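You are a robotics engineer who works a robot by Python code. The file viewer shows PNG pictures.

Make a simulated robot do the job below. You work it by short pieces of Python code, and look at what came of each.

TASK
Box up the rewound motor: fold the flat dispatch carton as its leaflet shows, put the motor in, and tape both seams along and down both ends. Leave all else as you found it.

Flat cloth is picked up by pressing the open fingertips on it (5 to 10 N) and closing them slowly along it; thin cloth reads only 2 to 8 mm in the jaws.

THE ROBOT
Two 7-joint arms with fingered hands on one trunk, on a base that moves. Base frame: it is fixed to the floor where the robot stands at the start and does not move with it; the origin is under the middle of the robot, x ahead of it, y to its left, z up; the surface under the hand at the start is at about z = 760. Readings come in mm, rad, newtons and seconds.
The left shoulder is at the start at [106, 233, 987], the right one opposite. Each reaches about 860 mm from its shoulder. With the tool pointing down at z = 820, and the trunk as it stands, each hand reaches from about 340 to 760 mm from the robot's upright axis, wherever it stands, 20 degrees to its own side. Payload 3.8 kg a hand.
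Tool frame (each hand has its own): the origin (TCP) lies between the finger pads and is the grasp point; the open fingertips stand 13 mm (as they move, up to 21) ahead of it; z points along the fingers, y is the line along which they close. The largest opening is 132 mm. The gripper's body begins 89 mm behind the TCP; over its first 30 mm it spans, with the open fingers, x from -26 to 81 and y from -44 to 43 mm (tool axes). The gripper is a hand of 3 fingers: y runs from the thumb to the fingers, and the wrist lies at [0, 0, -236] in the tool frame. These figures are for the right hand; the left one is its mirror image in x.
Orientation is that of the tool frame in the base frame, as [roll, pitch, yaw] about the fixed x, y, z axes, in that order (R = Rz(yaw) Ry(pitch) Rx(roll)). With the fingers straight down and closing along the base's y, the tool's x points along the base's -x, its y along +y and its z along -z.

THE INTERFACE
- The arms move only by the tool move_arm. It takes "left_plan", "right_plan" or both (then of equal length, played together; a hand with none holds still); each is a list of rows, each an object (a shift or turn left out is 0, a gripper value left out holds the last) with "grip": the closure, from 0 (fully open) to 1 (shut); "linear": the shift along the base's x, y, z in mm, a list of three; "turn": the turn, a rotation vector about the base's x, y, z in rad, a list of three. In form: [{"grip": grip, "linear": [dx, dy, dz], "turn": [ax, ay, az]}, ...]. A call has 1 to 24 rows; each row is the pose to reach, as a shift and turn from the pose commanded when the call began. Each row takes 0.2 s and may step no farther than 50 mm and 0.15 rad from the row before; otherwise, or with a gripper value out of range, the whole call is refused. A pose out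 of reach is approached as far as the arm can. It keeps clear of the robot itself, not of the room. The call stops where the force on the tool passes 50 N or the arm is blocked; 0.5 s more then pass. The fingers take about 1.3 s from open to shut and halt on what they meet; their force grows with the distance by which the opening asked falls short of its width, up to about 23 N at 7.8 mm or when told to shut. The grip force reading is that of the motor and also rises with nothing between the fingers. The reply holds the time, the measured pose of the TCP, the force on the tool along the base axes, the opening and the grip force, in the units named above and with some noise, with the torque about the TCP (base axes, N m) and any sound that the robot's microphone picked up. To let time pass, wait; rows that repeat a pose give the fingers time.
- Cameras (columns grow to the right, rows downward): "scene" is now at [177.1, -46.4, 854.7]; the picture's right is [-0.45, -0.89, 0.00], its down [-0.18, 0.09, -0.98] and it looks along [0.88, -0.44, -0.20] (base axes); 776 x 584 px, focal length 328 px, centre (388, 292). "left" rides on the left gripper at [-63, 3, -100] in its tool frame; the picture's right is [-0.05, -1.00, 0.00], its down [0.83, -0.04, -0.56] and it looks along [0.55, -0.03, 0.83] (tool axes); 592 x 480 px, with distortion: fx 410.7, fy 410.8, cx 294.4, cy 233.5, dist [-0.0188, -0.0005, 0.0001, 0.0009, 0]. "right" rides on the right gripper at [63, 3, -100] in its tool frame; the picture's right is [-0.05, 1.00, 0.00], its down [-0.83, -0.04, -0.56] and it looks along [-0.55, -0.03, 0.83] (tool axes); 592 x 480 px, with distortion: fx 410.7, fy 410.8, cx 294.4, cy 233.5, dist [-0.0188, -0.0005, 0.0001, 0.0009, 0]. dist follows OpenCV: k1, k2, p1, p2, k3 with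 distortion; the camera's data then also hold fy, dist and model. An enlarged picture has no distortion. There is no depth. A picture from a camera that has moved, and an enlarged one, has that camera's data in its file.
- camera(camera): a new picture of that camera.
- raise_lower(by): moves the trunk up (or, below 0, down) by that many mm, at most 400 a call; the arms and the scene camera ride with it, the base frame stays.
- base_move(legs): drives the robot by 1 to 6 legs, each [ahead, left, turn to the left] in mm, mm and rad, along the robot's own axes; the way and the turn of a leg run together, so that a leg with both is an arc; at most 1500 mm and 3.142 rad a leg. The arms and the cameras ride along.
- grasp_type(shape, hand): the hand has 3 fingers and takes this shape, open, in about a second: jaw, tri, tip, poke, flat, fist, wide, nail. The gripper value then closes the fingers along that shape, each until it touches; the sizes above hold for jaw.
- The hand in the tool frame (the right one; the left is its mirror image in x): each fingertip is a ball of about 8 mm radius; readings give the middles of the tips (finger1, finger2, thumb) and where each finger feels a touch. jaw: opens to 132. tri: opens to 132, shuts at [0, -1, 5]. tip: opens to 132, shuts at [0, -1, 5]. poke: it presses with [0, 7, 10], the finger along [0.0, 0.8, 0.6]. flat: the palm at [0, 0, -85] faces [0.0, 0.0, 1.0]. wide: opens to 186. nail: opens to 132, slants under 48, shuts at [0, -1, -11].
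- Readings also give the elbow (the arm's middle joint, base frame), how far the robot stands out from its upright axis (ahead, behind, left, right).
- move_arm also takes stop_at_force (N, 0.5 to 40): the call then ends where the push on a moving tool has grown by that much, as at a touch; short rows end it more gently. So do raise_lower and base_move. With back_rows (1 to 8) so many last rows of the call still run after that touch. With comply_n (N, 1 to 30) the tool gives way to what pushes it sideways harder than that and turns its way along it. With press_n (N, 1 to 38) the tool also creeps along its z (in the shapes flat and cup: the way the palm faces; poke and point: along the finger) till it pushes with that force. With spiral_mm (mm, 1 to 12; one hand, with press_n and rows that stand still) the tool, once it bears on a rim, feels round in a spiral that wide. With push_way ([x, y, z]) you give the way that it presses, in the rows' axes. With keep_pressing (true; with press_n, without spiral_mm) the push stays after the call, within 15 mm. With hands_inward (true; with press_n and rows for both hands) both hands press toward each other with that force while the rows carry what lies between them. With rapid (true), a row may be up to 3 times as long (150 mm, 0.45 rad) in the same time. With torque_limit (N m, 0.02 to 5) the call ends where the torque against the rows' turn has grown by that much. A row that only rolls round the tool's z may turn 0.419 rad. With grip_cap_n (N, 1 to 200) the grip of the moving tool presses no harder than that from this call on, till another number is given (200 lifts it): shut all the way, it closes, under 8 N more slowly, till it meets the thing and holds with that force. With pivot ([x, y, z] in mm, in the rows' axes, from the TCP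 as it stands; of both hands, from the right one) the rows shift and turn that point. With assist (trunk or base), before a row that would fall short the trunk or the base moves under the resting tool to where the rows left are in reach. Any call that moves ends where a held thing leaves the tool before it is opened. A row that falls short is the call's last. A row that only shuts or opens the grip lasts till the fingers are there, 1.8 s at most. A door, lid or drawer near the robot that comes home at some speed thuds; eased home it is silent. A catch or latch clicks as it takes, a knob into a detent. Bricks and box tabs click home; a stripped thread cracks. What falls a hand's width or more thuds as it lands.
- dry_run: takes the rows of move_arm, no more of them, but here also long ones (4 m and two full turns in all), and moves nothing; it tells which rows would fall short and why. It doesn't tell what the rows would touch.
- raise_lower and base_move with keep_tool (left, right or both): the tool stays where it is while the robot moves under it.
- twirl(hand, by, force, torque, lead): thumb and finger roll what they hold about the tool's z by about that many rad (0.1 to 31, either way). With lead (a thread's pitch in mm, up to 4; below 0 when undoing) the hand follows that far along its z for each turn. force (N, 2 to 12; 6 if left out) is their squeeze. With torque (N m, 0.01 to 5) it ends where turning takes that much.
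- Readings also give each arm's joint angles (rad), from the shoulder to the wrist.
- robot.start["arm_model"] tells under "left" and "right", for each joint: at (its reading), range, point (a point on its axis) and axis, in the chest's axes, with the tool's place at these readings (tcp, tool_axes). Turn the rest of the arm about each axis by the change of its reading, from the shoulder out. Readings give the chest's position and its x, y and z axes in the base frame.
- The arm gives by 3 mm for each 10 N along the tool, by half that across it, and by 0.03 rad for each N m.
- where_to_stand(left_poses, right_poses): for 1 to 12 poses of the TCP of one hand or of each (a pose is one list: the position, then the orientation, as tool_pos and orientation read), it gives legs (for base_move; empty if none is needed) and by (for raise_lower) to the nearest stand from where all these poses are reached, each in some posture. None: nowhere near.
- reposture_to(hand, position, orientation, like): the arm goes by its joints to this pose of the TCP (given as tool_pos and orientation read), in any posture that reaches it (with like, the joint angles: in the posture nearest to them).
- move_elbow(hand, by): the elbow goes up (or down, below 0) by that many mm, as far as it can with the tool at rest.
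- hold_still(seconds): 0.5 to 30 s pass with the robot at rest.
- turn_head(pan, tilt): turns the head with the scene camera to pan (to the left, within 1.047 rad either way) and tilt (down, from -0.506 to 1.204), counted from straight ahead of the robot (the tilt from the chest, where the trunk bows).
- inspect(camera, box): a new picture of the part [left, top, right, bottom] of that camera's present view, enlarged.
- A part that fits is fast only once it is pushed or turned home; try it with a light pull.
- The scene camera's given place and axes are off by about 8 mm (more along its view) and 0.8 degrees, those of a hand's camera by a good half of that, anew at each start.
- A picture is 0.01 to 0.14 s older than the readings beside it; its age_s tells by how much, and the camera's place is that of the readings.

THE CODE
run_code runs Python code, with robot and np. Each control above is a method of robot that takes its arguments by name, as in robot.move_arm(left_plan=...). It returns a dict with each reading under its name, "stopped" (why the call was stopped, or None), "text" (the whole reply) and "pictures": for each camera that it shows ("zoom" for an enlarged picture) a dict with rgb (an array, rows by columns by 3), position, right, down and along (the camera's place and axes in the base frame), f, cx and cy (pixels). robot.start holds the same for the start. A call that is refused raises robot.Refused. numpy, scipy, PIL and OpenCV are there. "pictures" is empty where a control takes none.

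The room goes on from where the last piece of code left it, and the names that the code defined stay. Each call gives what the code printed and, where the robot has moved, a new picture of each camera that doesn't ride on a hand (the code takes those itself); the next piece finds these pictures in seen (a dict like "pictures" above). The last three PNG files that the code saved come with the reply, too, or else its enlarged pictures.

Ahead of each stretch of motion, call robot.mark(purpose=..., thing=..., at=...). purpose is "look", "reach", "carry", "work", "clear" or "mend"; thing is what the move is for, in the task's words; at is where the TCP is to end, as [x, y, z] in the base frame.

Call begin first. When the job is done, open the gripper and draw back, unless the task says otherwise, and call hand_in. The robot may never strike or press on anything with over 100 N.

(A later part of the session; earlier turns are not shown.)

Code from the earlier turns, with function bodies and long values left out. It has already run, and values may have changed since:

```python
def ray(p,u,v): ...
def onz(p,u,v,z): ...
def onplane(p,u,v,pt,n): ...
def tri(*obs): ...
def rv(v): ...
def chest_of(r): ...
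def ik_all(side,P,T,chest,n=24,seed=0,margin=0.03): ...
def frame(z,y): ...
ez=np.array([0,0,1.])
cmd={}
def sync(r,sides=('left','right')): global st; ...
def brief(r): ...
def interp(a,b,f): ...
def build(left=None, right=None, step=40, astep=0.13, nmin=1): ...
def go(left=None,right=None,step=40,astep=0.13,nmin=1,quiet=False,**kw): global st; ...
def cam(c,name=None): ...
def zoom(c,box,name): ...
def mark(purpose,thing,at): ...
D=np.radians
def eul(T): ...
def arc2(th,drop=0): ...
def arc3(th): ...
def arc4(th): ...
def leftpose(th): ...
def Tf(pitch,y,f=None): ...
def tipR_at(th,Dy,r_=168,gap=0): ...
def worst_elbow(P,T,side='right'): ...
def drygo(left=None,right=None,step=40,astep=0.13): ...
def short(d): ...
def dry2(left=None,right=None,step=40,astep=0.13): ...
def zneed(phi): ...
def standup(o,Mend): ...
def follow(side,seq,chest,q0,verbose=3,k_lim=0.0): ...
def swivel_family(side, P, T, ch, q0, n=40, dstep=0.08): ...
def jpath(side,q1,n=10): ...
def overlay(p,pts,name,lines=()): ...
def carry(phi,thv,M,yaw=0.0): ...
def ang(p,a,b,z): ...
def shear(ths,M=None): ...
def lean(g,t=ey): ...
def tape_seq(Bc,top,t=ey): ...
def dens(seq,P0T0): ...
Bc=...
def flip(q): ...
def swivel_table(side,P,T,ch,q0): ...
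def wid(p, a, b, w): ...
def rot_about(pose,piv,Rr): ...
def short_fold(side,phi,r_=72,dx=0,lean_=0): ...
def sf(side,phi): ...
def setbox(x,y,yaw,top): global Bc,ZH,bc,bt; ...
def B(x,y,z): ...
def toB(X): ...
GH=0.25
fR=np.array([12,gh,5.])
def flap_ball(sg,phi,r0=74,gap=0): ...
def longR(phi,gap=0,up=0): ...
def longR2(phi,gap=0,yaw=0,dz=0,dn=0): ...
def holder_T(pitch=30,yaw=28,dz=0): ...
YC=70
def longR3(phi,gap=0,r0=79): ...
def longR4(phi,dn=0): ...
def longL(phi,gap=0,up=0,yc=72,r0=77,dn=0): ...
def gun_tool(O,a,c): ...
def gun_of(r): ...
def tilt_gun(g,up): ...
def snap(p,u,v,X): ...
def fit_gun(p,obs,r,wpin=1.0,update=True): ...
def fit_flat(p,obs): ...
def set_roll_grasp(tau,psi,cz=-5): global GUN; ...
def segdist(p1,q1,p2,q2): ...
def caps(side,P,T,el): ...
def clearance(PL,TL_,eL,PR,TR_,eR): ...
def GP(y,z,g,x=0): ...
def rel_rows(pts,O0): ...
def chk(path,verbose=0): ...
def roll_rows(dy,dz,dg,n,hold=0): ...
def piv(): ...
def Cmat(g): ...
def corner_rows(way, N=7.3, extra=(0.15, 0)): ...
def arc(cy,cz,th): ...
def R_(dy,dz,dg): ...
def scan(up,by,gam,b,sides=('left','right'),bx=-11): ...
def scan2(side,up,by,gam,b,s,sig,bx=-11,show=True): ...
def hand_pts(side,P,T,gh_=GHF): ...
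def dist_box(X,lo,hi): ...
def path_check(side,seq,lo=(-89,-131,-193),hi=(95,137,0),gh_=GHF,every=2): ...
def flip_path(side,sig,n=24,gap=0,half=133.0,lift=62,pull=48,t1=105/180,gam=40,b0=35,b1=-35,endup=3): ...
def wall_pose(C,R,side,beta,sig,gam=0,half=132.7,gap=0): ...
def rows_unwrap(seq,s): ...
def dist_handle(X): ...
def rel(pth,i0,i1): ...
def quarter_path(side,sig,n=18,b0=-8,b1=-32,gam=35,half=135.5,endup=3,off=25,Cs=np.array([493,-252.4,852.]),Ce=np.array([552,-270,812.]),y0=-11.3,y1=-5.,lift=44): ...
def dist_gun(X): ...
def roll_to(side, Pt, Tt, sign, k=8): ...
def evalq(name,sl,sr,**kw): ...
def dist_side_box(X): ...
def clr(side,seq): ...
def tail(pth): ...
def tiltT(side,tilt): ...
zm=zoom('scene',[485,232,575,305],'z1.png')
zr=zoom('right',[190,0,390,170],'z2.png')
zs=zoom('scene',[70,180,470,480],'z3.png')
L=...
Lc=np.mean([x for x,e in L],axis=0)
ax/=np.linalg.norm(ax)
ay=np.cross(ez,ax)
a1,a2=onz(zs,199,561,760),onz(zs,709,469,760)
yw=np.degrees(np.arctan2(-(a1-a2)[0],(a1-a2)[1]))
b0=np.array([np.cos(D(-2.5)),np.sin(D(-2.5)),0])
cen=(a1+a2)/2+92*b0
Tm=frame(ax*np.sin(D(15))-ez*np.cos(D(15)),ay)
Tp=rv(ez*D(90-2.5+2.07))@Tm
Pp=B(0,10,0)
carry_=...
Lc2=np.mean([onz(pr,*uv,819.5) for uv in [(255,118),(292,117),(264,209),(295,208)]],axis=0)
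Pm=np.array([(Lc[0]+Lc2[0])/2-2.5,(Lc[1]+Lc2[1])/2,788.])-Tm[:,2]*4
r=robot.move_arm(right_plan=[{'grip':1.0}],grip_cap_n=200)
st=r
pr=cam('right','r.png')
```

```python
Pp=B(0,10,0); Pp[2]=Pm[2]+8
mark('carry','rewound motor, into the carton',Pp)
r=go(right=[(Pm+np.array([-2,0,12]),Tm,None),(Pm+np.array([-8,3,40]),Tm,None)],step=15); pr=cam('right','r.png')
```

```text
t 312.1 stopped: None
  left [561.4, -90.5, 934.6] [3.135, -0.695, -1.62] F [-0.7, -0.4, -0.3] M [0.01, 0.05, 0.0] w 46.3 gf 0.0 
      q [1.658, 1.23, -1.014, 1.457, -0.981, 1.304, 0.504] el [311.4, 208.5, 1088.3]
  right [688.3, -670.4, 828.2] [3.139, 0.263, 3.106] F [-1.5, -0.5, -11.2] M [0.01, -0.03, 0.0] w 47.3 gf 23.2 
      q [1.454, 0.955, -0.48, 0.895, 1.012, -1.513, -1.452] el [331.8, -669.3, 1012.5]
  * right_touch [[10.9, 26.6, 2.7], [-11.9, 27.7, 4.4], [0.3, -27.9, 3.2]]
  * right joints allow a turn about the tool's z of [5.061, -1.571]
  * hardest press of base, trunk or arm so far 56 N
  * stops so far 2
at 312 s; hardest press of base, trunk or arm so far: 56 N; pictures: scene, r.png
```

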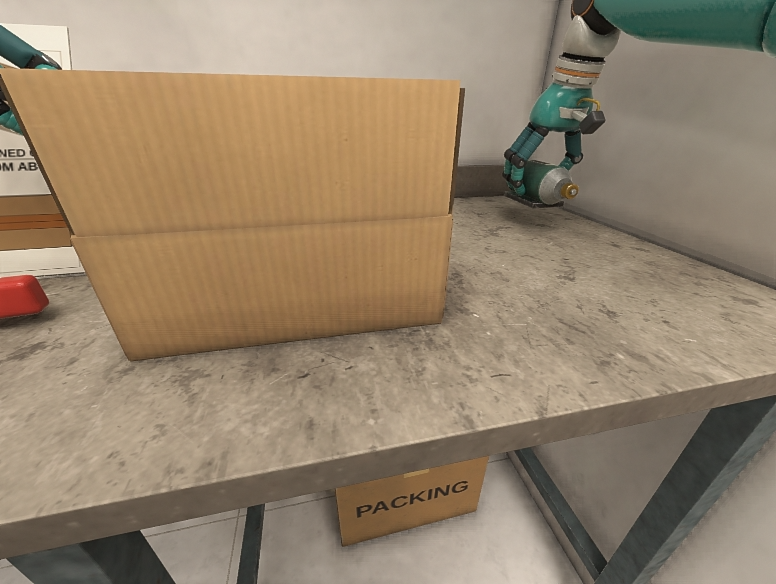

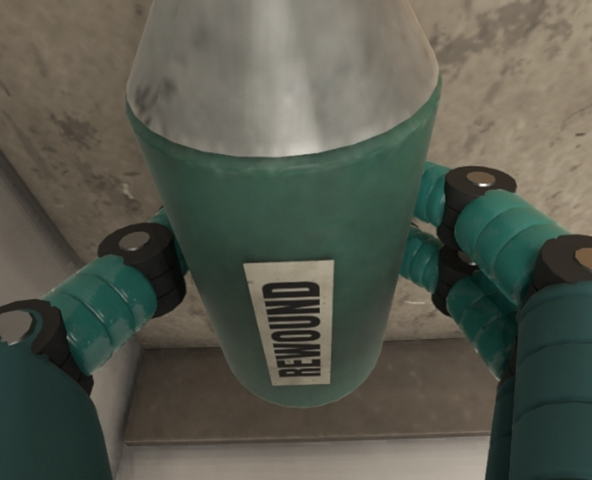

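```python
carry_=[(np.array([645,-605,940.]),interp((Pm,Tm),(Pm,Tp),0.3)[1],None),(np.array([575,-450,1012.]),interp((Pm,Tm),(Pm,Tp),0.78)[1],None),(B(0,-20,140),Tp,None),(B(0,6,85),Tp,None),(B(0,10,10),Tp,None)]
r=go(right=carry_,step=32); pr=cam('right','r.png')
```

```text
t 317.0 stopped: None
  left [561.2, -90.1, 934.5] [3.136, -0.697, -1.62] F [0.4, -0.1, -0.9] M [0.01, 0.01, 0.0] w 46.3 gf 0.0 
      q [1.655, 1.229, -1.016, 1.456, -0.981, 1.302, 0.503] el [311.4, 208.5, 1088.3]
  right [519.2, -249.7, 874.3] [3.137, 0.26, -1.616] F [1.3, 0.2, -10.7] M [0.03, 0.02, 0.02] w 46.6 gf 22.6 
      q [1.7, 0.689, -0.927, 1.583, 1.461, -1.585, -1.895] el [383.8, -564.4, 1035.2]
  * right_touch [[11.3, 26.0, 3.4], [-11.9, 26.8, 4.6], [0.1, -28.1, 3.6]]
  * right joints allow a turn about the tool's z of [5.061, -1.047]
  * hardest press of base, trunk or arm so far 56 N
  * stops so far 2
at 317 s; hardest press of base, trunk or arm so far: 56 N; pictures: scene, r.png
```

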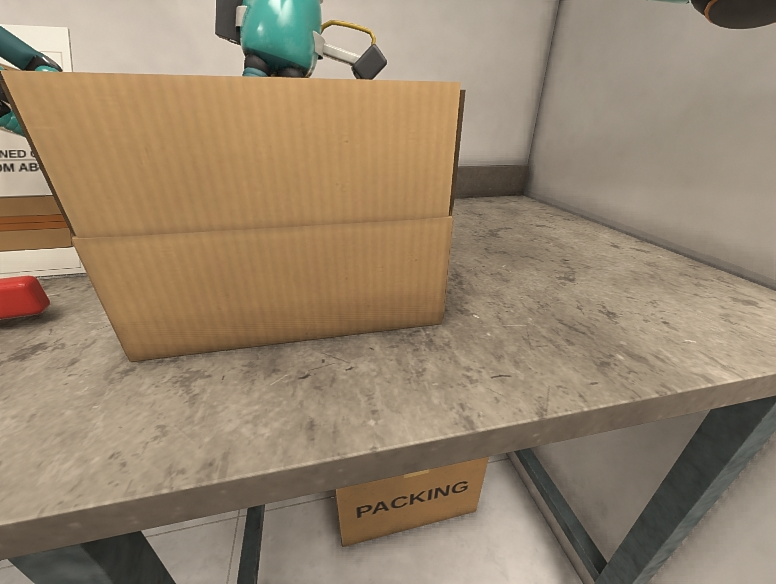

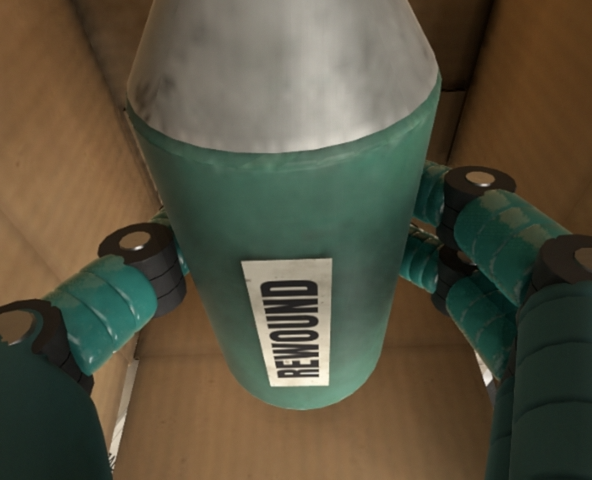

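```python
P,T=cmd['right']
r=go(right=[(P-bt*7-ez*66,T,None)],step=18,quiet=True); print(r['right_force'],r['right_tool_pos'])
r=robot.move_arm(right_plan=[{'linear':[0,0,-2.5*i]} for i in range(1,10)],stop_at_force=10); sync(r,('right',)); brief(r)
pr=cam('right','r.png')
```

```text
[-0.3, -0.5, -10.7] [519.8, -257.4, 806.6]
t 320.6 stopped: stopped in row 9 (right hand): the force on the tool changed by as much as was asked; the commanded pose now lies on the row's line, as far along as the tool got
  left [560.9, -90.2, 934.3] [3.136, -0.697, -1.62] F [0.8, 0.0, 0.5] M [0.01, -0.01, -0.01] w 46.3 gf 0.1 
      q [1.658, 1.23, -1.014, 1.457, -0.981, 1.304, 0.504] el [310.0, 204.7, 1088.0]
  right [518.5, -256.7, 793.2] [-3.139, 0.26, -1.617] F [-0.1, 0.7, -7.4] M [0.09, -0.08, 0.0] w 46.5 gf 23.0 
      q [1.578, 0.688, -0.997, 1.583, 1.36, -1.456, -1.939] el [367.7, -578.6, 992.7]
  * right_touch [[11.6, 26.2, 3.0], [-11.9, 27.5, 4.6], [0.6, -27.6, 3.0]]
  * right joints allow a turn about the tool's z of [5.236, -1.047]
  * hardest press of base, trunk or arm so far 56 N
  * stops so far 2
  * stopped in row 9 (right hand) the force on the tool changed by as much as was asked; the commanded pose now lies on the row's line, as far along as the tool got
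at 321 s; hardest press of base, trunk or arm so far: 56 N; pictures: scene, r.png
```

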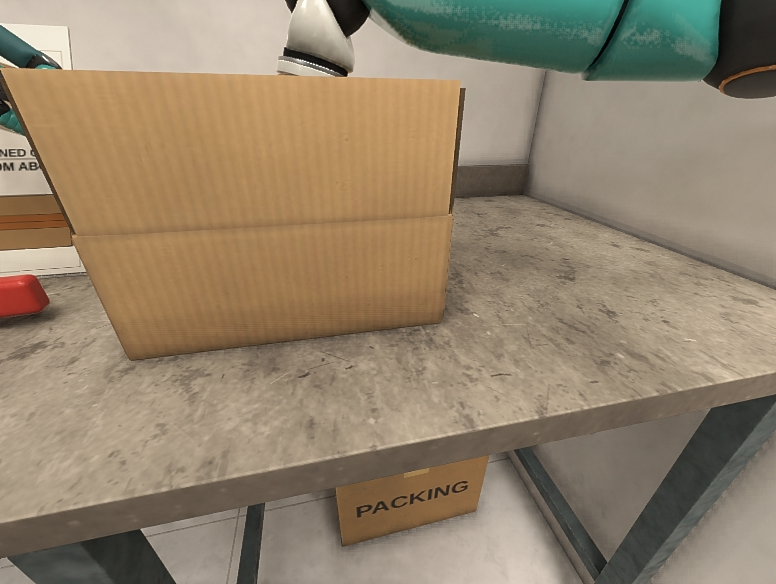

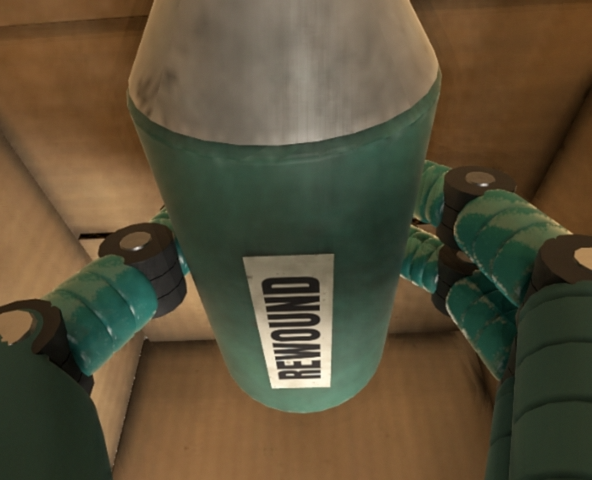

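```python
def tiltT(side,tilt):
    inw=-bt if side=='left' else bt
    return frame(inw*np.cos(D(tilt))-ez*np.sin(D(tilt)),-bc)
mark('clear','rewound motor, let go',B(0,-10,125))
r=robot.move_arm(right_plan=[{'linear':[0,0,-2.5]},{'linear':[0,0,-2.5],'grip':0.44}]); sync(r,('right',)); print(r['right_force'],r['right_gripper_width'],r.get('heard'))
P,T=cmd['right']
rp=[(P+ez*55,T,0.44),(B(0,-15,112),T,0.55),(B(25,-110,125),interp((P,T),(P,tiltT('right',50)),0.6)[1],0.65),(B(55,-170,80),tiltT('right',50),0.65)]
path_check('right',dens(rp[1:],rp[0][:2])[3:],lo=(-92,-133,-108),hi=(92,133,88),every=1,gh_=35)
fr=follow('right',dens(rp,cmd['right']),chest_of(st),st['right_joint angles'],3)
print(short(dry2(right=rp)))
pr=cam('right','r.png'); p=cam('scene'); print(p['position'])
```

```text
[0.8, -0.9, -1.3] 73.1 None
0 [ 518. -277.  980.] box (8, 'f1') table (204, 'f1') xmax (578, 'kt', -286, 1004)
1 [ 525. -309.  984.] box (12, 'f1') table (208, 'f1') xmax (584, 'kt', -320, 1008)
2 [ 532. -341.  989.] box (15, 'f1') table (211, 'f1') xmax (591, 'kt', -354, 1011)
3 [ 539. -373.  993.] box (19, 'f1') table (215, 'f1') xmax (598, 'kt', -388, 1015)
4 [ 548. -393.  978.] box (4, 'f1') table (199, 'f1') xmax (607, 'kt', -409, 999)
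5 [ 557. -414.  963.] box (3, 'f2') table (184, 'f1') xmax (616, 'kt', -431, 983)
6 [ 566. -434.  948.] box (17, 'f2') table (168, 'f1') xmax (625, 'kt', -452, 967)
    right 0 [ 1.61  0.7  -0.98  1.59  1.4  -1.5  -1.93] [ 373. -578. 1006.] 
    right 3 [ 1.75  0.75 -0.89  1.61  1.53 -1.64 -1.89] [ 382. -581. 1054.] 
    right 6 [ 1.78  0.87 -0.76  1.61  1.66 -1.7  -1.96] [ 371. -615. 1080.] 
    right 9 [ 1.54  1.07 -0.57  1.57  1.8  -1.58 -2.25] [ 326. -687. 1050.] 
    right 11 [ 1.4   1.1  -0.5   1.47  1.87 -1.53 -2.46] [ 305. -705. 1026.] 
every row is in reach
[ 182.8 -276.5  935.8]
at 322 s; hardest press of base, trunk or arm so far: 56 N; pictures: scene, r.png
```

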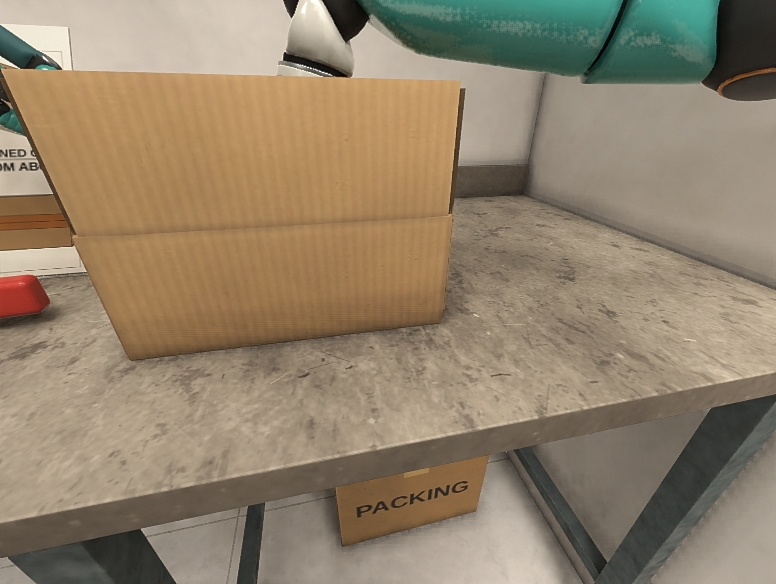

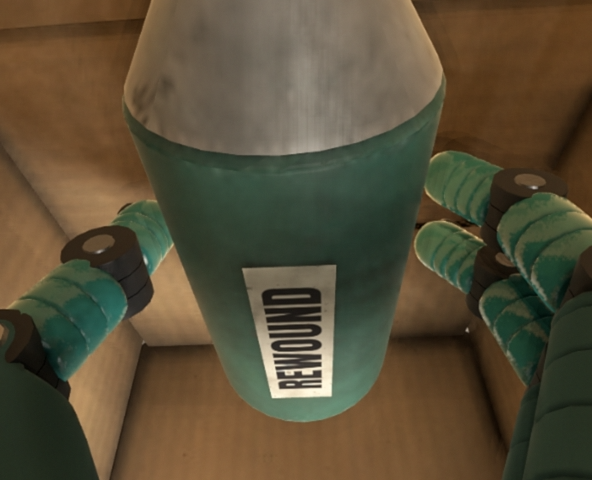

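```python
rp=[(P+ez*55,T,0.44),(B(5,-15,118),T,0.55),(B(65,-110,130),interp((P,T),(P,tiltT('right',50)),0.5)[1],0.65)]
mark('clear','rewound motor, out of the carton',rp[-1][0])
r=go(right=rp[:2],step=35,quiet=True); print(r['stopped'],r['right_force']); pr=cam('right','r.png')
r=go(right=rp[2:],step=35,quiet=True); print(r['stopped'],r['right_elbow'])
mark('reach','short flaps of the carton',B(-10,-110,130))
r=robot.base_move(legs=[[-75,0,0]]); sync(r); brief(r); print(r['robot x, y, heading'],r['chest position'])
pl=cam('left','l.png')
```

```text
None [0.1, -0.6, -0.1]
None [360.4, -640.0, 1075.2]
t 326.4 stopped: None
  left [485.7, -88.7, 934.7] [3.139, -0.696, -1.619] F [-0.8, 0.4, 0.0] M [-0.02, -0.06, 0.01] w 46.3 gf 0.0 
      q [1.656, 1.229, -1.016, 1.456, -0.981, 1.302, 0.503] el [235.9, 212.1, 1089.8]
  right [504.1, -373.6, 1000.3] [3.14, 0.48, -1.614] F [0.1, 0.5, -1.0] M [0.01, 0.0, 0.02] w 47.2 gf 0.0 
      q [1.719, 0.949, -0.658, 1.382, 1.719, -1.693, -2.257] el [285.0, -639.4, 1078.9]
  * hardest press of base, trunk or arm so far 56 N
  * stops so far 2
[-89.2, -247.7, 0.004] [-47.4, -251.2, 1084.0]
at 326 s; hardest press of base, trunk or arm so far: 56 N; pictures: scene, r.png, l.png
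```

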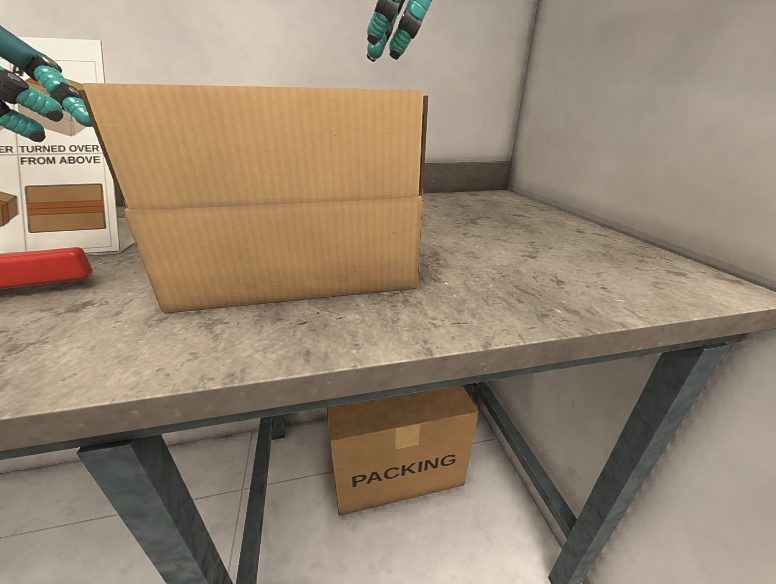

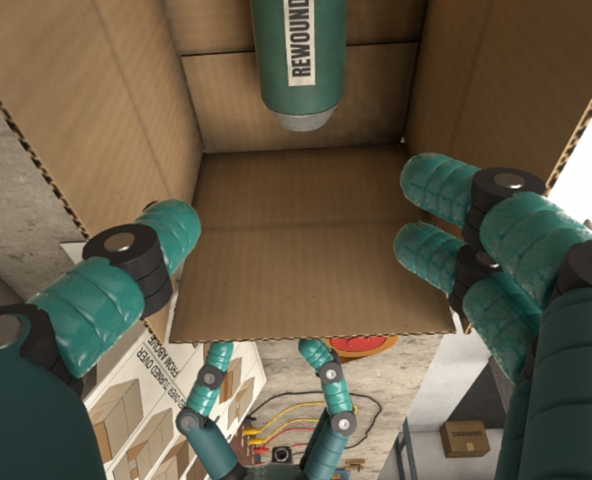

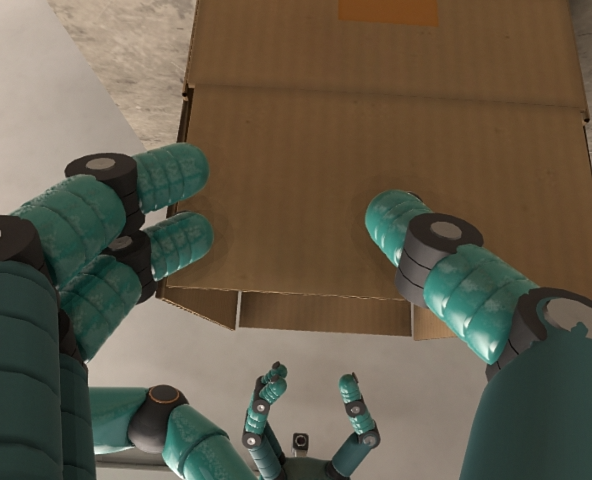

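```python
zs=zoom('scene',[60,60,450,330],'z1.png')
for nm,uv in [('crease near',(190,86)),('crease far',(586,108))]: print(nm,toB(onplane(pl,*uv,B(0,132.5,0),bt)).round(1), toB(onz(pl,*uv,861)).round(1))
for nm,uv in [('tip near',(164,286)),('tape',(339,18)),('tape',(438,25))]: print(nm,toB(onplane(pl,*uv,B(0,132.5,0),bt)).round(1))
for uv in [(288,86),(315,85)]: print('label',toB(onz(pr,*uv,824)).round(1))
```

```text
crease near [-86.5 132.5  -5.9] [-86.9 130.9  -7. ]
crease far [ 87.2 132.5  -5.5] [ 89.  130.4  -7. ]
tip near [-86.6 132.5  80.5]
tape [-22.4 132.5 -46.5]
tape [ 23.8 132.5 -45.8]
label [ 10.9  33.3 -44. ]
label [ -6.3  33.7 -44. ]
at 326 s; hardest press of base, trunk or arm so far: 56 N; pictures: z1.png
```

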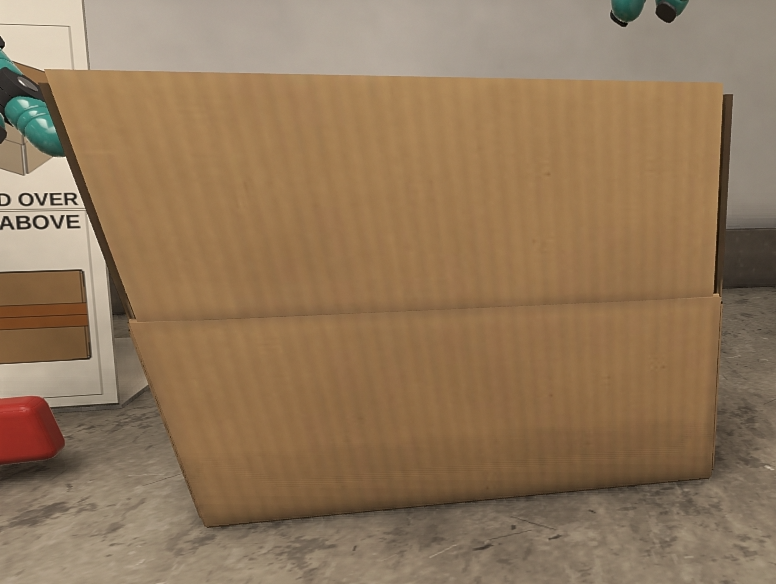

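```python
for uv in [(205,527),(712,478)]: print(toB(onz(zs,*uv,760)).round(1))
for uv in [(129,321),(721,296),(46,69),(722,83),(733,95)]: print(toB(onplane(zs,*uv,B(-92,0,0),bc)).round(1))
def short_path(side,phis,r0=70,gap0=0,gh_=28.):
    sg=1 if side=='left' else -1; T=tiltT(side,50); inw=-sg*bt; H=B(0,sg*130.5,-7)
    F=[T@np.array([12,gh_,5.]),T@np.array([-12,gh_,5.])]
    dd=lambda ph:(inw*np.sin(D(ph))+ez*np.cos(D(ph)),-inw*np.cos(D(ph))+ez*np.sin(D(ph)))
    out={}; d,n=dd(0); k=int(np.argmin([f@n for f in F])); r_=r0
    for ph in range(0,int(max(phis))+1):
        d,n=dd(ph); k2=int(np.argmin([f@n for f in F]))
        if k2!=k: r_+=(F[k2]-F[k])@d; k=k2
        c=H+d*r_+n*(2+9.8); P=c-F[k]; P=P-bc*((P-Bc)@bc)
        out[ph]=(P,r_); r_-=0.14
    return [(out[ph][0],T,0.7) for ph in phis],[round(out[ph][1]) for ph in phis]
phis=list(range(0,113,8))
sl,rr=short_path('left',phis,r0=62); sr,_=short_path('right',phis,r0=62); print(rr)
print([toB(w[0])[1:].round().tolist() for w in sl])
lpre=[(B(-15,168,62),sl[0][1],0.7),(sl[0][0]+bt*8,sl[0][1],0.7)]
rpre=[(B(-5,-168,110),sr[0][1],0.7),(sr[0][0]-bt*8,sr[0][1],0.7)]
print(short(dry2(left=lpre+sl,right=rpre+sr)))
fr=follow('right',dens(rpre+sr,cmd['right']),chest_of(st),st['right_joint angles'],4)
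path_check('right',dens(rpre,cmd['right']),lo=(-92,-133,-108),hi=(92,133,88),every=1,gh_=28)
```

```text
[ -89.   131.7 -108. ]
[ -91.2 -133.8 -108. ]
[-92.  128.7  -3.2]
[ -92.  -133.5   -4.8]
[-92.  124.3  87.4]
[ -92.  -129.3   85.8]
[ -92.  -134.5   81.4]
[62, 61, 60, 59, 58, 56, 55, 30, 29, 28, 27, 26, 25, 23, 22]
[[155.0, 51.0], [146.0, 51.0], [138.0, 50.0], [130.0, 47.0], [122.0, 44.0], [116.0, 40.0], [110.0, 35.0], [106.0, 31.0], [104.0, 28.0], [102.0, 24.0], [100.0, 21.0], [99.0, 17.0], [99.0, 14.0], [99.0, 10.0], [99.0, 7.0]]
every row is in reach
    right 0 [ 1.61  1.01 -0.58  1.39  1.78 -1.64 -2.35] [ 265. -668. 1058.] 
    right 4 [ 1.41  1.01 -0.53  1.38  1.8  -1.5  -2.5 ] [ 244. -685. 1012.] 
    right 8 [ 1.43  0.96 -0.56  1.4   1.77 -1.46 -2.45] [ 254. -670. 1006.] 
    right 12 [ 1.42  0.92 -0.59  1.4   1.73 -1.43 -2.44] [ 257. -660.  997.] 
    right 16 [ 1.41  0.91 -0.6   1.4   1.72 -1.4  -2.45] [ 257. -658.  990.] 
    right 18 [ 1.4   0.9  -0.6   1.4   1.71 -1.4  -2.45] [ 255. -658.  987.] 
0 [ 505. -402.  989.] box (19, 'f1') table (210, 'f1') xmax (558, 'kt', -417, 1010)
1 [ 506. -430.  978.] box (26, 'f2') table (198, 'f1') xmax (559, 'kt', -447, 997)
2 [ 509. -427.  949.] box (12, 'f2') table (169, 'f1') xmax (561, 'kt', -445, 968)
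3 [ 511. -425.  919.] box (9, 'f2') table (140, 'f1') xmax (564, 'kt', -442, 938)
at 326 s; hardest press of base, trunk or arm so far: 56 N; pictures: scene
```

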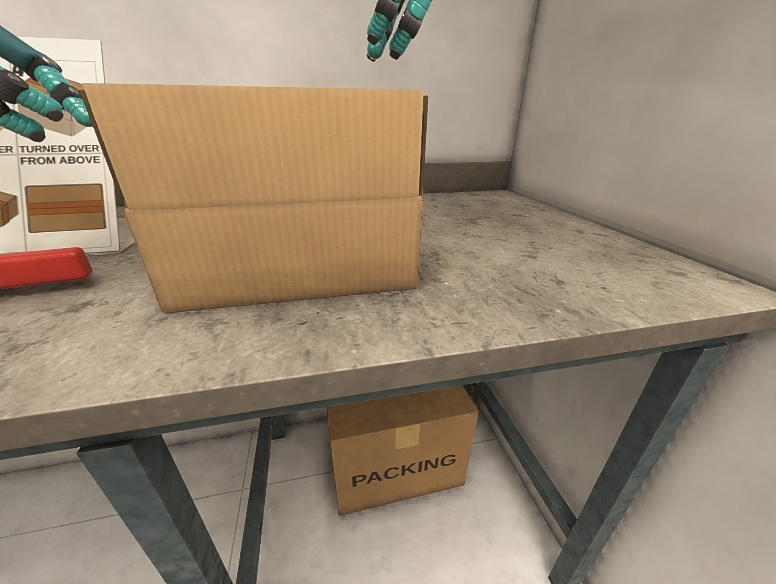

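```python
def short_path(side,phis,gh_=28.):
    sg=1 if side=='left' else -1; T=tiltT(side,50); inw=-sg*bt; H=B(0,sg*130.5-1,-7); out=[]
    F=[T@np.array([12,gh_,5.]),T@np.array([-12,gh_,5.])]; M=T@np.array([0,0,5.])
    for ph in phis:
        d,n=inw*np.sin(D(ph))+ez*np.cos(D(ph)),-inw*np.cos(D(ph))+ez*np.sin(D(ph))
        ex_=-min((f-M)@n for f in F)
        out.append((H+d*(64-0.03*ph)+n*(11.8+ex_)-M,T,0.7))
    return out
phis=list(range(0,113,7))
sl=short_path('left',phis); sr=short_path('right',phis); print([toB(w[0])[1:].round().tolist() for w in sl])
lpre=[(B(-15,168,62),sl[0][1],0.7),(sl[0][0]+bt*8,sl[0][1],0.7)]
rpre=[(B(-5,-168,110),sr[0][1],0.7),(sr[0][0]-bt*8,sr[0][1],0.7)]
mark('reach','short flaps of the carton',sr[0][0])
r=go(left=lpre,right=rpre,step=28,quiet=True); print(r['stopped'],r['right_elbow'])
mark('work','fold the short flaps in',sr[-1][0])
r=go(left=sl[:13],right=sr[:13],step=30); pl=cam('left','l.png'); pr=cam('right','r.png')
```

```text
[[154.0, 61.0], [145.0, 63.0], [136.0, 63.0], [126.0, 62.0], [117.0, 60.0], [109.0, 57.0], [101.0, 52.0], [93.0, 47.0], [88.0, 43.0], [84.0, 38.0], [80.0, 33.0], [76.0, 28.0], [74.0, 22.0], [71.0, 15.0], [69.0, 9.0], [68.0, 2.0], [68.0, -5.0]]
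None [244.9, -687.7, 1015.6]
t 331.0 stopped: None
  left [523.4, -187.9, 892.2] [3.139, -0.697, -1.613] F [0.6, 2.7, 3.9] M [0.05, 0.14, -0.03] w 39.1 gf 0.1 
      q [1.714, 0.948, -1.084, 1.293, -1.103, 1.208, 0.574] el [287.1, 134.0, 1061.1]
  right [515.1, -337.7, 891.7] [-3.141, 0.692, -1.608] F [-0.1, -2.4, 2.7] M [-0.05, 0.11, 0.02] w 39.1 gf 0.0 
      q [1.447, 0.873, -0.609, 1.401, 1.696, -1.412, -2.398] el [267.2, -643.9, 995.1]
  * left_touch [[-16.6, 25.0, 14.8], None, None]
  * right_touch [[16.5, 27.2, 14.0], None, None]
  * left joints allow a turn about the tool's z of [3.665, -3.142]
  * right joints allow a turn about the tool's z of [5.411, -0.524]
  * hardest press of base, trunk or arm so far 56 N
  * stops so far 2
at 331 s; hardest press of base, trunk or arm so far: 56 N; pictures: scene, l.png, r.png
```

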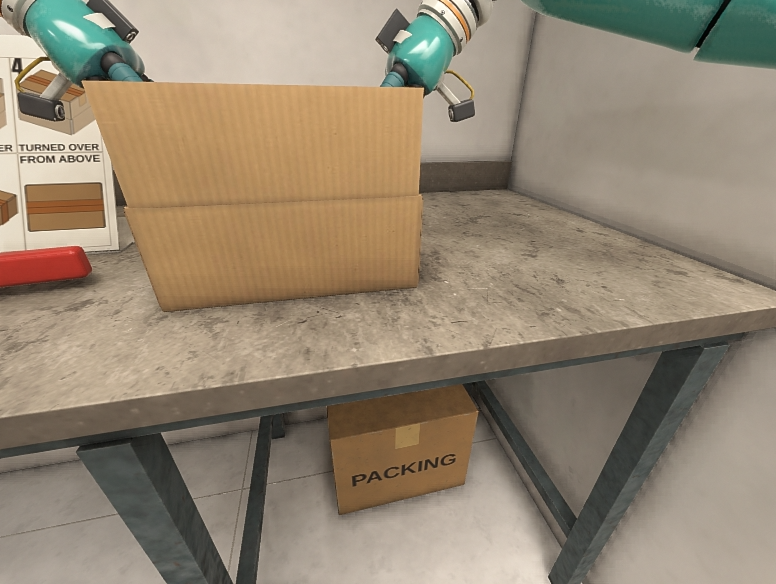

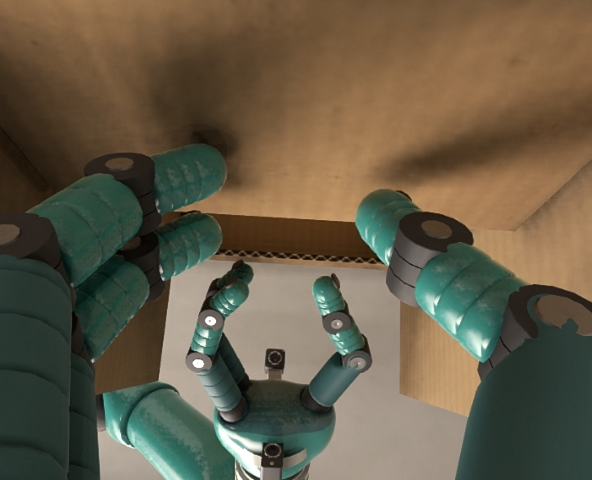

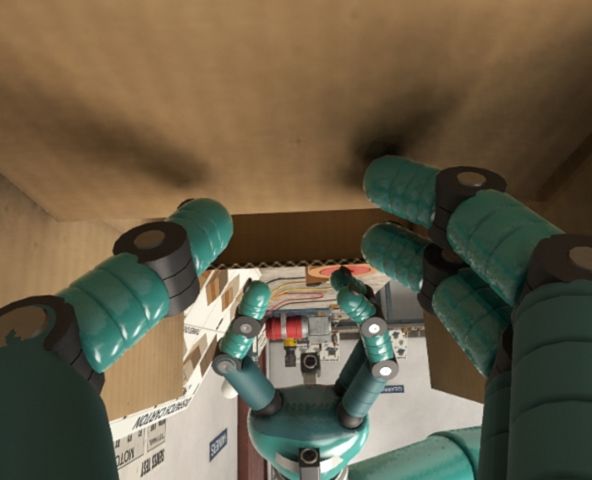

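```python
r=go(left=sl[13:]+short_path('left',[116]),right=sr[13:]+short_path('right',[116]),step=30); pl=cam('left','l.png'); pr=cam('right','r.png')
print(toB(r['left_tool_pos']),toB(r['right_tool_pos']))
```

```text
t 332.5 stopped: None
  left [521.1, -194.5, 864.4] [3.138, -0.702, -1.612] F [0.1, 0.1, 9.8] M [0.04, 0.26, 0.0] w 41.1 gf 0.1 
      q [1.674, 0.918, -1.094, 1.283, -1.121, 1.162, 0.553] el [282.9, 130.6, 1044.1]
  right [514.8, -332.1, 861.2] [-3.141, 0.696, -1.609] F [-0.7, -0.3, 3.2] M [0.0, 0.12, 0.02] w 39.6 gf 0.0 
      q [1.405, 0.84, -0.625, 1.386, 1.663, -1.368, -2.428] el [263.5, -638.9, 980.1]
  * left_touch [[-15.6, 27.6, 13.8], None, None]
  * right_touch [[16.7, 28.2, 13.0], None, None]
  * left joints allow a turn about the tool's z of [3.491, -3.316]
  * right joints allow a turn about the tool's z of [5.411, -0.524]
  * hardest press of base, trunk or arm so far 56 N
  * stops so far 2
[-0.42 67.56 -3.6 ] [ -0.71 -70.19  -6.8 ]
at 332 s; hardest press of base, trunk or arm so far: 56 N; pictures: scene, l.png, r.png
```

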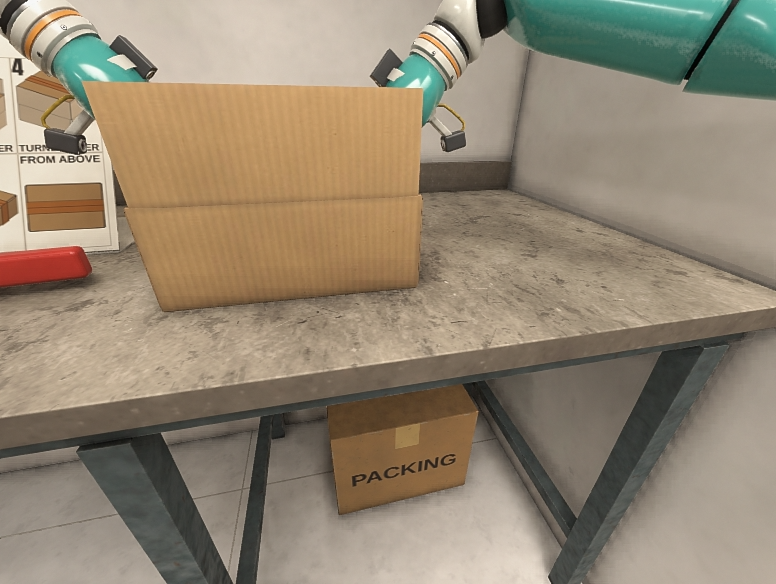

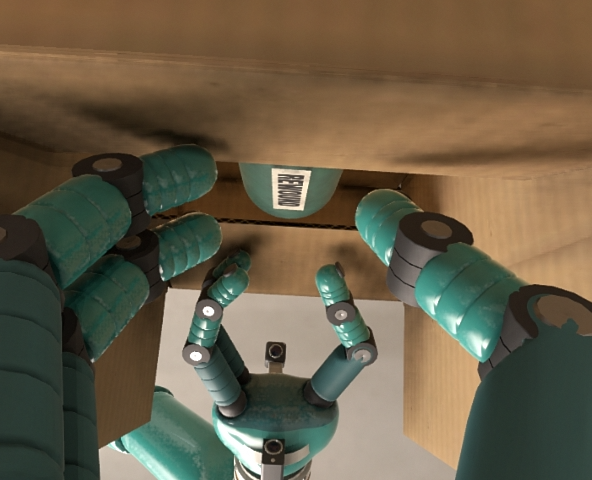

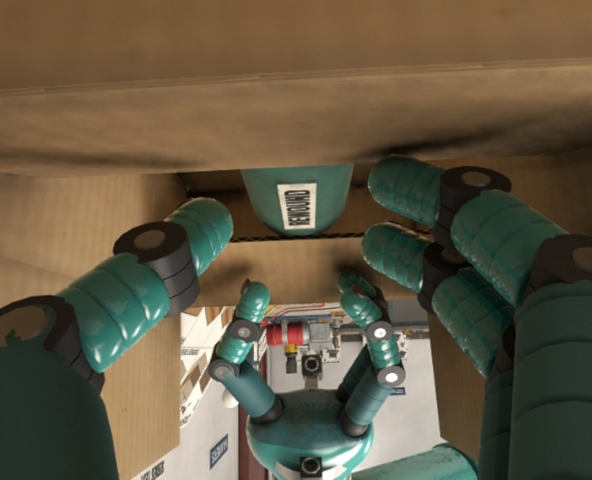

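```python
sync(st)
PL,TL=cmd['left']; PR,TR=cmd['right']
Tw=frame(bc*np.cos(D(76))-ez*np.sin(D(76)),bt); Pw=B(44,0,2)+Tw[:,2]*13
R0=longR3(0,gap=12)
lp=[(B(0,80,50),TL,None),(B(10,75,95),interp((PL,TL),(PL,Tw),0.25)[1],None),(B(35,35,100),interp((PL,TL),(PL,Tw),0.75)[1],None),(Pw+ez*85,Tw,None)]
rp=[(B(0,-82,50),TR,None),(B(-15,-85,122),interp((PR,TR),(PR,R0[1]),0.25)[1],0.6),(B(-115,-45,125),interp((PR,TR),(PR,R0[1]),0.75)[1],0.3),(R0[0],R0[1],GH)]
out=build(lp,rp,35,0.13); ch=chest_of(st)
fl=follow('left',out['left'],ch,st['left_joint angles'],4); fr=follow('right',out['right'],ch,st['right_joint angles'],3)
print([clearance(a[0],a[1],x[1],b[0],b[1],y[1])[0] for a,b,x,y in zip(out['left'],out['right'],fl,fr)])
def flapdist(side,seq,gh_):
    res=[]
    for w in seq:
        H=hand_pts(side,w[0],w[1],gh_)
        res.append(min((round(dist_box(X,lo,hi)-r),k) for k,(X,r) in H.items() for lo,hi in (((-92,-130,-108),(-88,130,87)),((88,-130,-108),(92,130,87)))))
    print(side,res)
flapdist('left',out['left'],28); flapdist('right',out['right'][:8],30); flapdist('right',out['right'][8:],55)
print(short(dry2(left=lp,right=rp)))
fr2=follow('right',[longR3(p_) for p_ in range(0,91,10)],ch,fr[-1][0],3)
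```

```text
left 0 [ 1.71  0.95 -1.08  1.3  -1.1   1.2   0.57] [ 284.  136. 1060.] 
    left 4 [ 1.89  0.88 -1.09  1.15 -1.14  1.44  0.34] [ 301.  102. 1104.] 
    left 8 [ 2.04  0.72 -1.17  1.   -1.29  1.58 -0.04] [ 316.   43. 1132.] 
    left 12 [ 2.13  0.61 -1.25  0.96 -1.45  1.59 -0.4 ] [ 318.   -1. 1150.] 
    left 16 [ 2.15  0.52 -1.34  1.02 -1.62  1.5  -0.63] [ 319.  -31. 1146.] 
    right 0 [ 1.44  0.87 -0.6   1.4   1.69 -1.41 -2.4 ] [ 266. -644.  991.] 
    right 3 [ 1.44  0.98 -0.54  1.62  1.66 -1.34 -2.08] [ 253. -674. 1012.] 
    right 6 [ 1.4   1.1  -0.51  1.95  1.44 -1.2  -1.53] [ 232. -703. 1024.] 
    right 9 [ 1.4   1.08 -0.57  2.3   0.99 -1.32 -0.83] [ 234. -699. 1018.] 
    right 12 [ 1.6   0.92 -0.83  2.5   0.67 -1.75 -0.23] [ 279. -641. 1033.] 
    right 15 [ 1.9   0.69 -1.27  2.34  0.56 -1.96  0.32] [ 318. -545. 1082.] 
    right 16 [ 2.03  0.6  -1.42  2.26  0.64 -1.98  0.53] [ 322. -507. 1112.] 
[145, 157, 155, 154, 154, 153, 145, 138, 131, 126, 123, 123, 124, 116, 111, 111, 107]
left [(35, 'k1'), (35, 'k1'), (32, 'kt'), (31, 'kt'), (34, 'kt'), (40, 'kt'), (41, 'kt'), (41, 'th'), (40, 'th'), (39, 'th'), (38, 'th'), (37, 'th'), (36, 'th'), (34, 'th'), (32, 'f2'), (26, 'f2'), (20, 'f2')]
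right [(33, 'k1'), (33, 'k1'), (27, 'k1'), (22, 'k1'), (25, 'k1'), (36, 'k1'), (30, 'f1'), (21, 'f1')]
right [(16, 'f1'), (21, 'f1'), (28, 'f1'), (30, 'th'), (27, 'th'), (17, 'th'), (9, 'th'), (8, 'th'), (7, 'f2')]
every row is in reach
    right 0 [ 1.97  0.61 -1.37  2.23  0.58 -1.97  0.45] [ 322. -515. 1095.] 
    right 3 [ 1.74  0.58 -1.17  2.12  0.36 -1.95  0.16] [ 314. -529. 1025.] 
    right 6 [ 1.59  0.55 -1.08  2.03  0.21 -1.87  0.  ] [ 300. -532.  977.] 
    right 9 [ 1.53  0.54 -1.11  1.98  0.14 -1.79  0.01] [ 292. -536.  958.]
at 332 s; hardest press of base, trunk or arm so far: 56 N; pictures: scene
```

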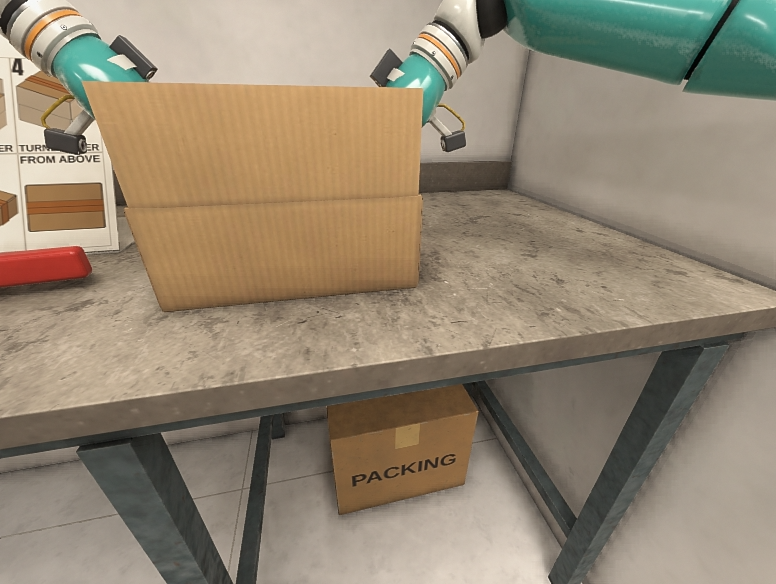

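```python
for nm,w in (('start',R0),('end',longR3(90))):
    print(nm,(w[0]-236*w[1][:,2]).round())
    seen_=[]
    for q,e in ik_all('right',w[0],w[1],ch,n=16):
        if any(np.abs(q-s_).max()<0.5 for s_ in seen_): continue
        fam=swivel_family('right',w[0],w[1],ch,q); seen_+=[f[0] for f in fam]
        print('  family')
        for q1,e1 in fam[::4]: print('    ',q1,e1.round())
```

```text
start [ 201. -237. 1072.]
  family
     [ 2.03  0.6  -1.43  2.26  0.64 -1.97  0.54] [ 322. -507. 1114.]
     [ 2.38  0.6  -1.75  2.26  0.84 -1.72  0.83] [ 300. -480. 1216.]
     [ 2.73  0.47 -2.06  2.25  0.98 -1.4   1.07] [ 246. -425. 1301.]
  family
     [ 0.87 -0.37 -0.52  2.21  2.29  1.76  1.94] [  87. -329.  812.]
  family
     [ 0.91 -0.31 -0.54  2.21 -0.81 -1.81 -1.15] [ 103. -343.  811.]
end [ 290. -240. 1005.]
  family
     [ 0.88 -0.29 -0.33  1.95 -0.69 -1.45 -1.1 ] [ 101. -355.  804.]
     [ 1.04  0.05 -0.55  1.96 -0.45 -1.67 -0.76] [ 174. -438.  814.]
     [ 1.25  0.32 -0.79  1.97 -0.17 -1.79 -0.4 ] [ 240. -501.  868.]
     [ 1.5   0.52 -1.08  1.98  0.11 -1.8  -0.03] [ 289. -534.  949.]
     [ 1.81  0.63 -1.41  1.98  0.37 -1.71  0.32] [ 316. -536. 1043.]
     [ 2.14  0.62 -1.77  1.98  0.57 -1.55  0.63] [ 320. -507. 1138.]
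     [ 2.45  0.49 -2.12  1.98  0.74 -1.32  0.93] [ 296. -448. 1221.]
     [ 2.72  0.25 -2.42  1.96  0.85 -1.03  1.24] [ 244. -364. 1274.]
  family
     [ 0.85 -0.36 -0.29  1.94  2.42  1.4   1.98] [  88. -338.  808.]
     [ 1.   -0.01 -0.5   1.95  2.64  1.64  2.31] [ 160. -424.  808.]
at 332 s; hardest press of base, trunk or arm so far: 56 N; pictures: none, as the robot has not moved
```

```python
def longR5(phi,gap=0,r0=77,p0=42):
    x,z=flap_ball(-1,phi,r0=r0,gap=gap); T=holder_T(pitch=p0+(30-p0)*np.clip(phi/70,0,1),yaw=0,dz=0); return B(x-1,YC,z-1)-T@fR,T,GH
for p0 in (42,52):
  R0=longR5(0,gap=12,p0=p0); Tst=holder_T(pitch=62,yaw=25)
  rp=[(B(0,-82,50),TR,None),(B(-15,-75,122),interp((PR,TR),(PR,Tst),0.45)[1],0.6),(B(-105,-15,135),interp((PR,Tst),(PR,R0[1]),0.4)[1],0.3),(R0[0],R0[1],GH)]
  out=build(lp,rp,35,0.13)
  fl=follow('left',out['left'],ch,st['left_joint angles'],0); fr=follow('right',out['right'],ch,st['right_joint angles'],3)
  print([clearance(a[0],a[1],x[1],b[0],b[1],y[1])[0] for a,b,x,y in zip(out['left'],out['right'],fl,fr)])
  flapdist('right',out['right'][:7],30); flapdist('right',out['right'][7:],55)
  pp=[longR5(p_,p0=p0) for p_ in range(0,91,10)]
  fr2=follow('right',pp,ch,fr[-1][0],3)
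  lw=follow('left',[(Pw,Tw)],ch,fl[-1][0],0)
  print([clearance(Pw,Tw,lw[0][1],b[0],b[1],y[1]) for b,y in zip(pp,fr2)][::3])
```

```text
right 0 [ 1.44  0.87 -0.6   1.4   1.69 -1.41 -2.4 ] [ 266. -644.  991.] 
    right 3 [ 1.5   0.95 -0.59  1.56  1.65 -1.4  -2.03] [ 264. -661. 1020.] 
    right 6 [ 1.6   1.   -0.62  1.73  1.52 -1.42 -1.51] [ 267. -665. 1051.] 
    right 9 [ 1.66  0.99 -0.7   2.01  1.27 -1.5  -0.86] [ 275. -654. 1063.] 
    right 12 [ 1.8   0.84 -0.82  2.13  1.11 -1.77 -0.28] [ 302. -601. 1081.] 
    right 15 [ 1.9   0.72 -1.04  2.19  0.94 -1.88  0.14] [ 316. -555. 1092.] 
    right 17 [ 1.96  0.63 -1.24  2.19  0.82 -1.92  0.4 ] [ 321. -523. 1099.] 
[145, 157, 151, 146, 141, 136, 132, 120, 107, 96, 90, 87, 87, 91, 93, 97, 93, 89]
right [(33, 'k1'), (33, 'k1'), (28, 'k1'), (23, 'k1'), (25, 'k1'), (33, 'k1'), (42, 'f1')]
right [(24, 'f1'), (23, 'f1'), (24, 'f1'), (27, 'f1'), (31, 'f1'), (34, 'th'), (34, 'th'), (22, 'th'), (12, 'th'), (9, 'th'), (1, 'f2')]
    right 0 [ 1.93  0.64 -1.21  2.15  0.79 -1.91  0.35] [ 321. -526. 1090.] 
    right 3 [ 1.85  0.63 -1.21  2.09  0.6  -1.87  0.24] [ 319. -533. 1063.] 
    right 6 [ 1.77  0.62 -1.26  2.04  0.41 -1.81  0.21] [ 315. -537. 1037.] 
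    right 9 [ 1.72  0.61 -1.32  1.99  0.3  -1.75  0.23] [ 311. -538. 1017.] 
[(43, 'fore', 'f'), (31, 'fore', 'box'), (41, 'fore', 'box'), (41, 'box', 'box')]
    right 0 [ 1.44  0.87 -0.6   1.4   1.69 -1.41 -2.4 ] [ 266. -644.  991.] 
    right 3 [ 1.5   0.95 -0.59  1.56  1.65 -1.4  -2.03] [ 264. -661. 1020.] 
    right 6 [ 1.6   1.   -0.62  1.73  1.52 -1.42 -1.51] [ 267. -665. 1051.] 
    right 9 [ 1.68  0.98 -0.71  1.98  1.3  -1.52 -0.87] [ 277. -651. 1066.] 
    right 12 [ 1.82  0.84 -0.82  2.08  1.18 -1.77 -0.29] [ 303. -599. 1086.] 
    right 15 [ 1.9   0.72 -0.99  2.11  1.07 -1.87  0.09] [ 316. -556. 1094.] 
    right 17 [ 1.93  0.64 -1.12  2.09  0.99 -1.89  0.3 ] [ 320. -529. 1093.] 
[145, 157, 151, 146, 141, 136, 132, 120, 106, 95, 88, 85, 85, 88, 89, 86, 77, 68]
right [(33, 'k1'), (33, 'k1'), (28, 'k1'), (23, 'k1'), (25, 'k1'), (33, 'k1'), (42, 'f1')]
right [(24, 'f1'), (23, 'f1'), (25, 'f1'), (28, 'f1'), (32, 'f1'), (34, 'th'), (34, 'th'), (22, 'th'), (12, 'th'), (8, 'f2'), (-4, 'f2')]
    right 0 [ 1.91  0.64 -1.1   2.06  0.96 -1.89  0.25] [ 320. -531. 1087.] 
    right 3 [ 1.86  0.64 -1.16  2.04  0.72 -1.85  0.2 ] [ 319. -535. 1068.] 
    right 6 [ 1.79  0.63 -1.27  2.03  0.45 -1.8   0.22] [ 316. -538. 1043.] 
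    right 9 [ 1.74  0.61 -1.34  1.99  0.32 -1.75  0.25] [ 312. -538. 1022.] 
[(29, 'fore', 'box'), (21, 'fore', 'box'), (38, 'fore', 'box'), (41, 'box', 'box')]
at 332 s; hardest press of base, trunk or arm so far: 56 N; pictures: none, as the robot has not moved
```

```python
def longR5(phi,gap=0,r0=79,p0=38):
    x,z=flap_ball(-1,phi,r0=r0,gap=gap); T=holder_T(pitch=p0+(30-p0)*np.clip(phi/60,0,1),yaw=0,dz=0); return B(x-1,YC,z)-T@fR,T,GH
R0=longR5(0,gap=20)
rp=[(B(0,-82,50),TR,None),(B(-15,-75,122),interp((PR,TR),(PR,Tst),0.45)[1],0.6),(B(-108,-15,135),interp((PR,Tst),(PR,R0[1]),0.4)[1],0.3),(R0[0],R0[1],GH)]
mark('reach','near long flap, and both short flaps to hold them down',R0[0])
r=go(left=lp,right=rp,step=35); pl=cam('left','l.png'); pr=cam('right','r.png')
```

```text
!! left off by 6.1
t 337.3 stopped: None
  left [568.2, -264.4, 936.9] [-3.141, 0.248, 3.095] F [-0.6, 0.2, 0.3] M [0.03, -0.01, 0.0] w 39.4 gf 0.0 
      q [2.133, 0.517, -1.344, 1.031, -1.634, 1.482, -0.632] el [320.4, -31.8, 1144.6]
  right [398.7, -245.0, 950.0] [2.997, 0.905, 2.911] F [0.1, -0.3, 0.2] M [0.0, -0.03, 0.01] w 97.1 gf 0.0 
      q [2.046, 0.625, -1.37, 2.231, 0.799, -1.911, 0.531] el [319.4, -513.1, 1122.0]
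  * left joints allow a turn about the tool's z of [2.269, -3.665]
  * right joints allow a turn about the tool's z of [2.618, -4.014]
  * hardest press of base, trunk or arm so far 56 N
  * stops so far 2
at 337 s; hardest press of base, trunk or arm so far: 56 N; pictures: scene, l.png, r.png
```

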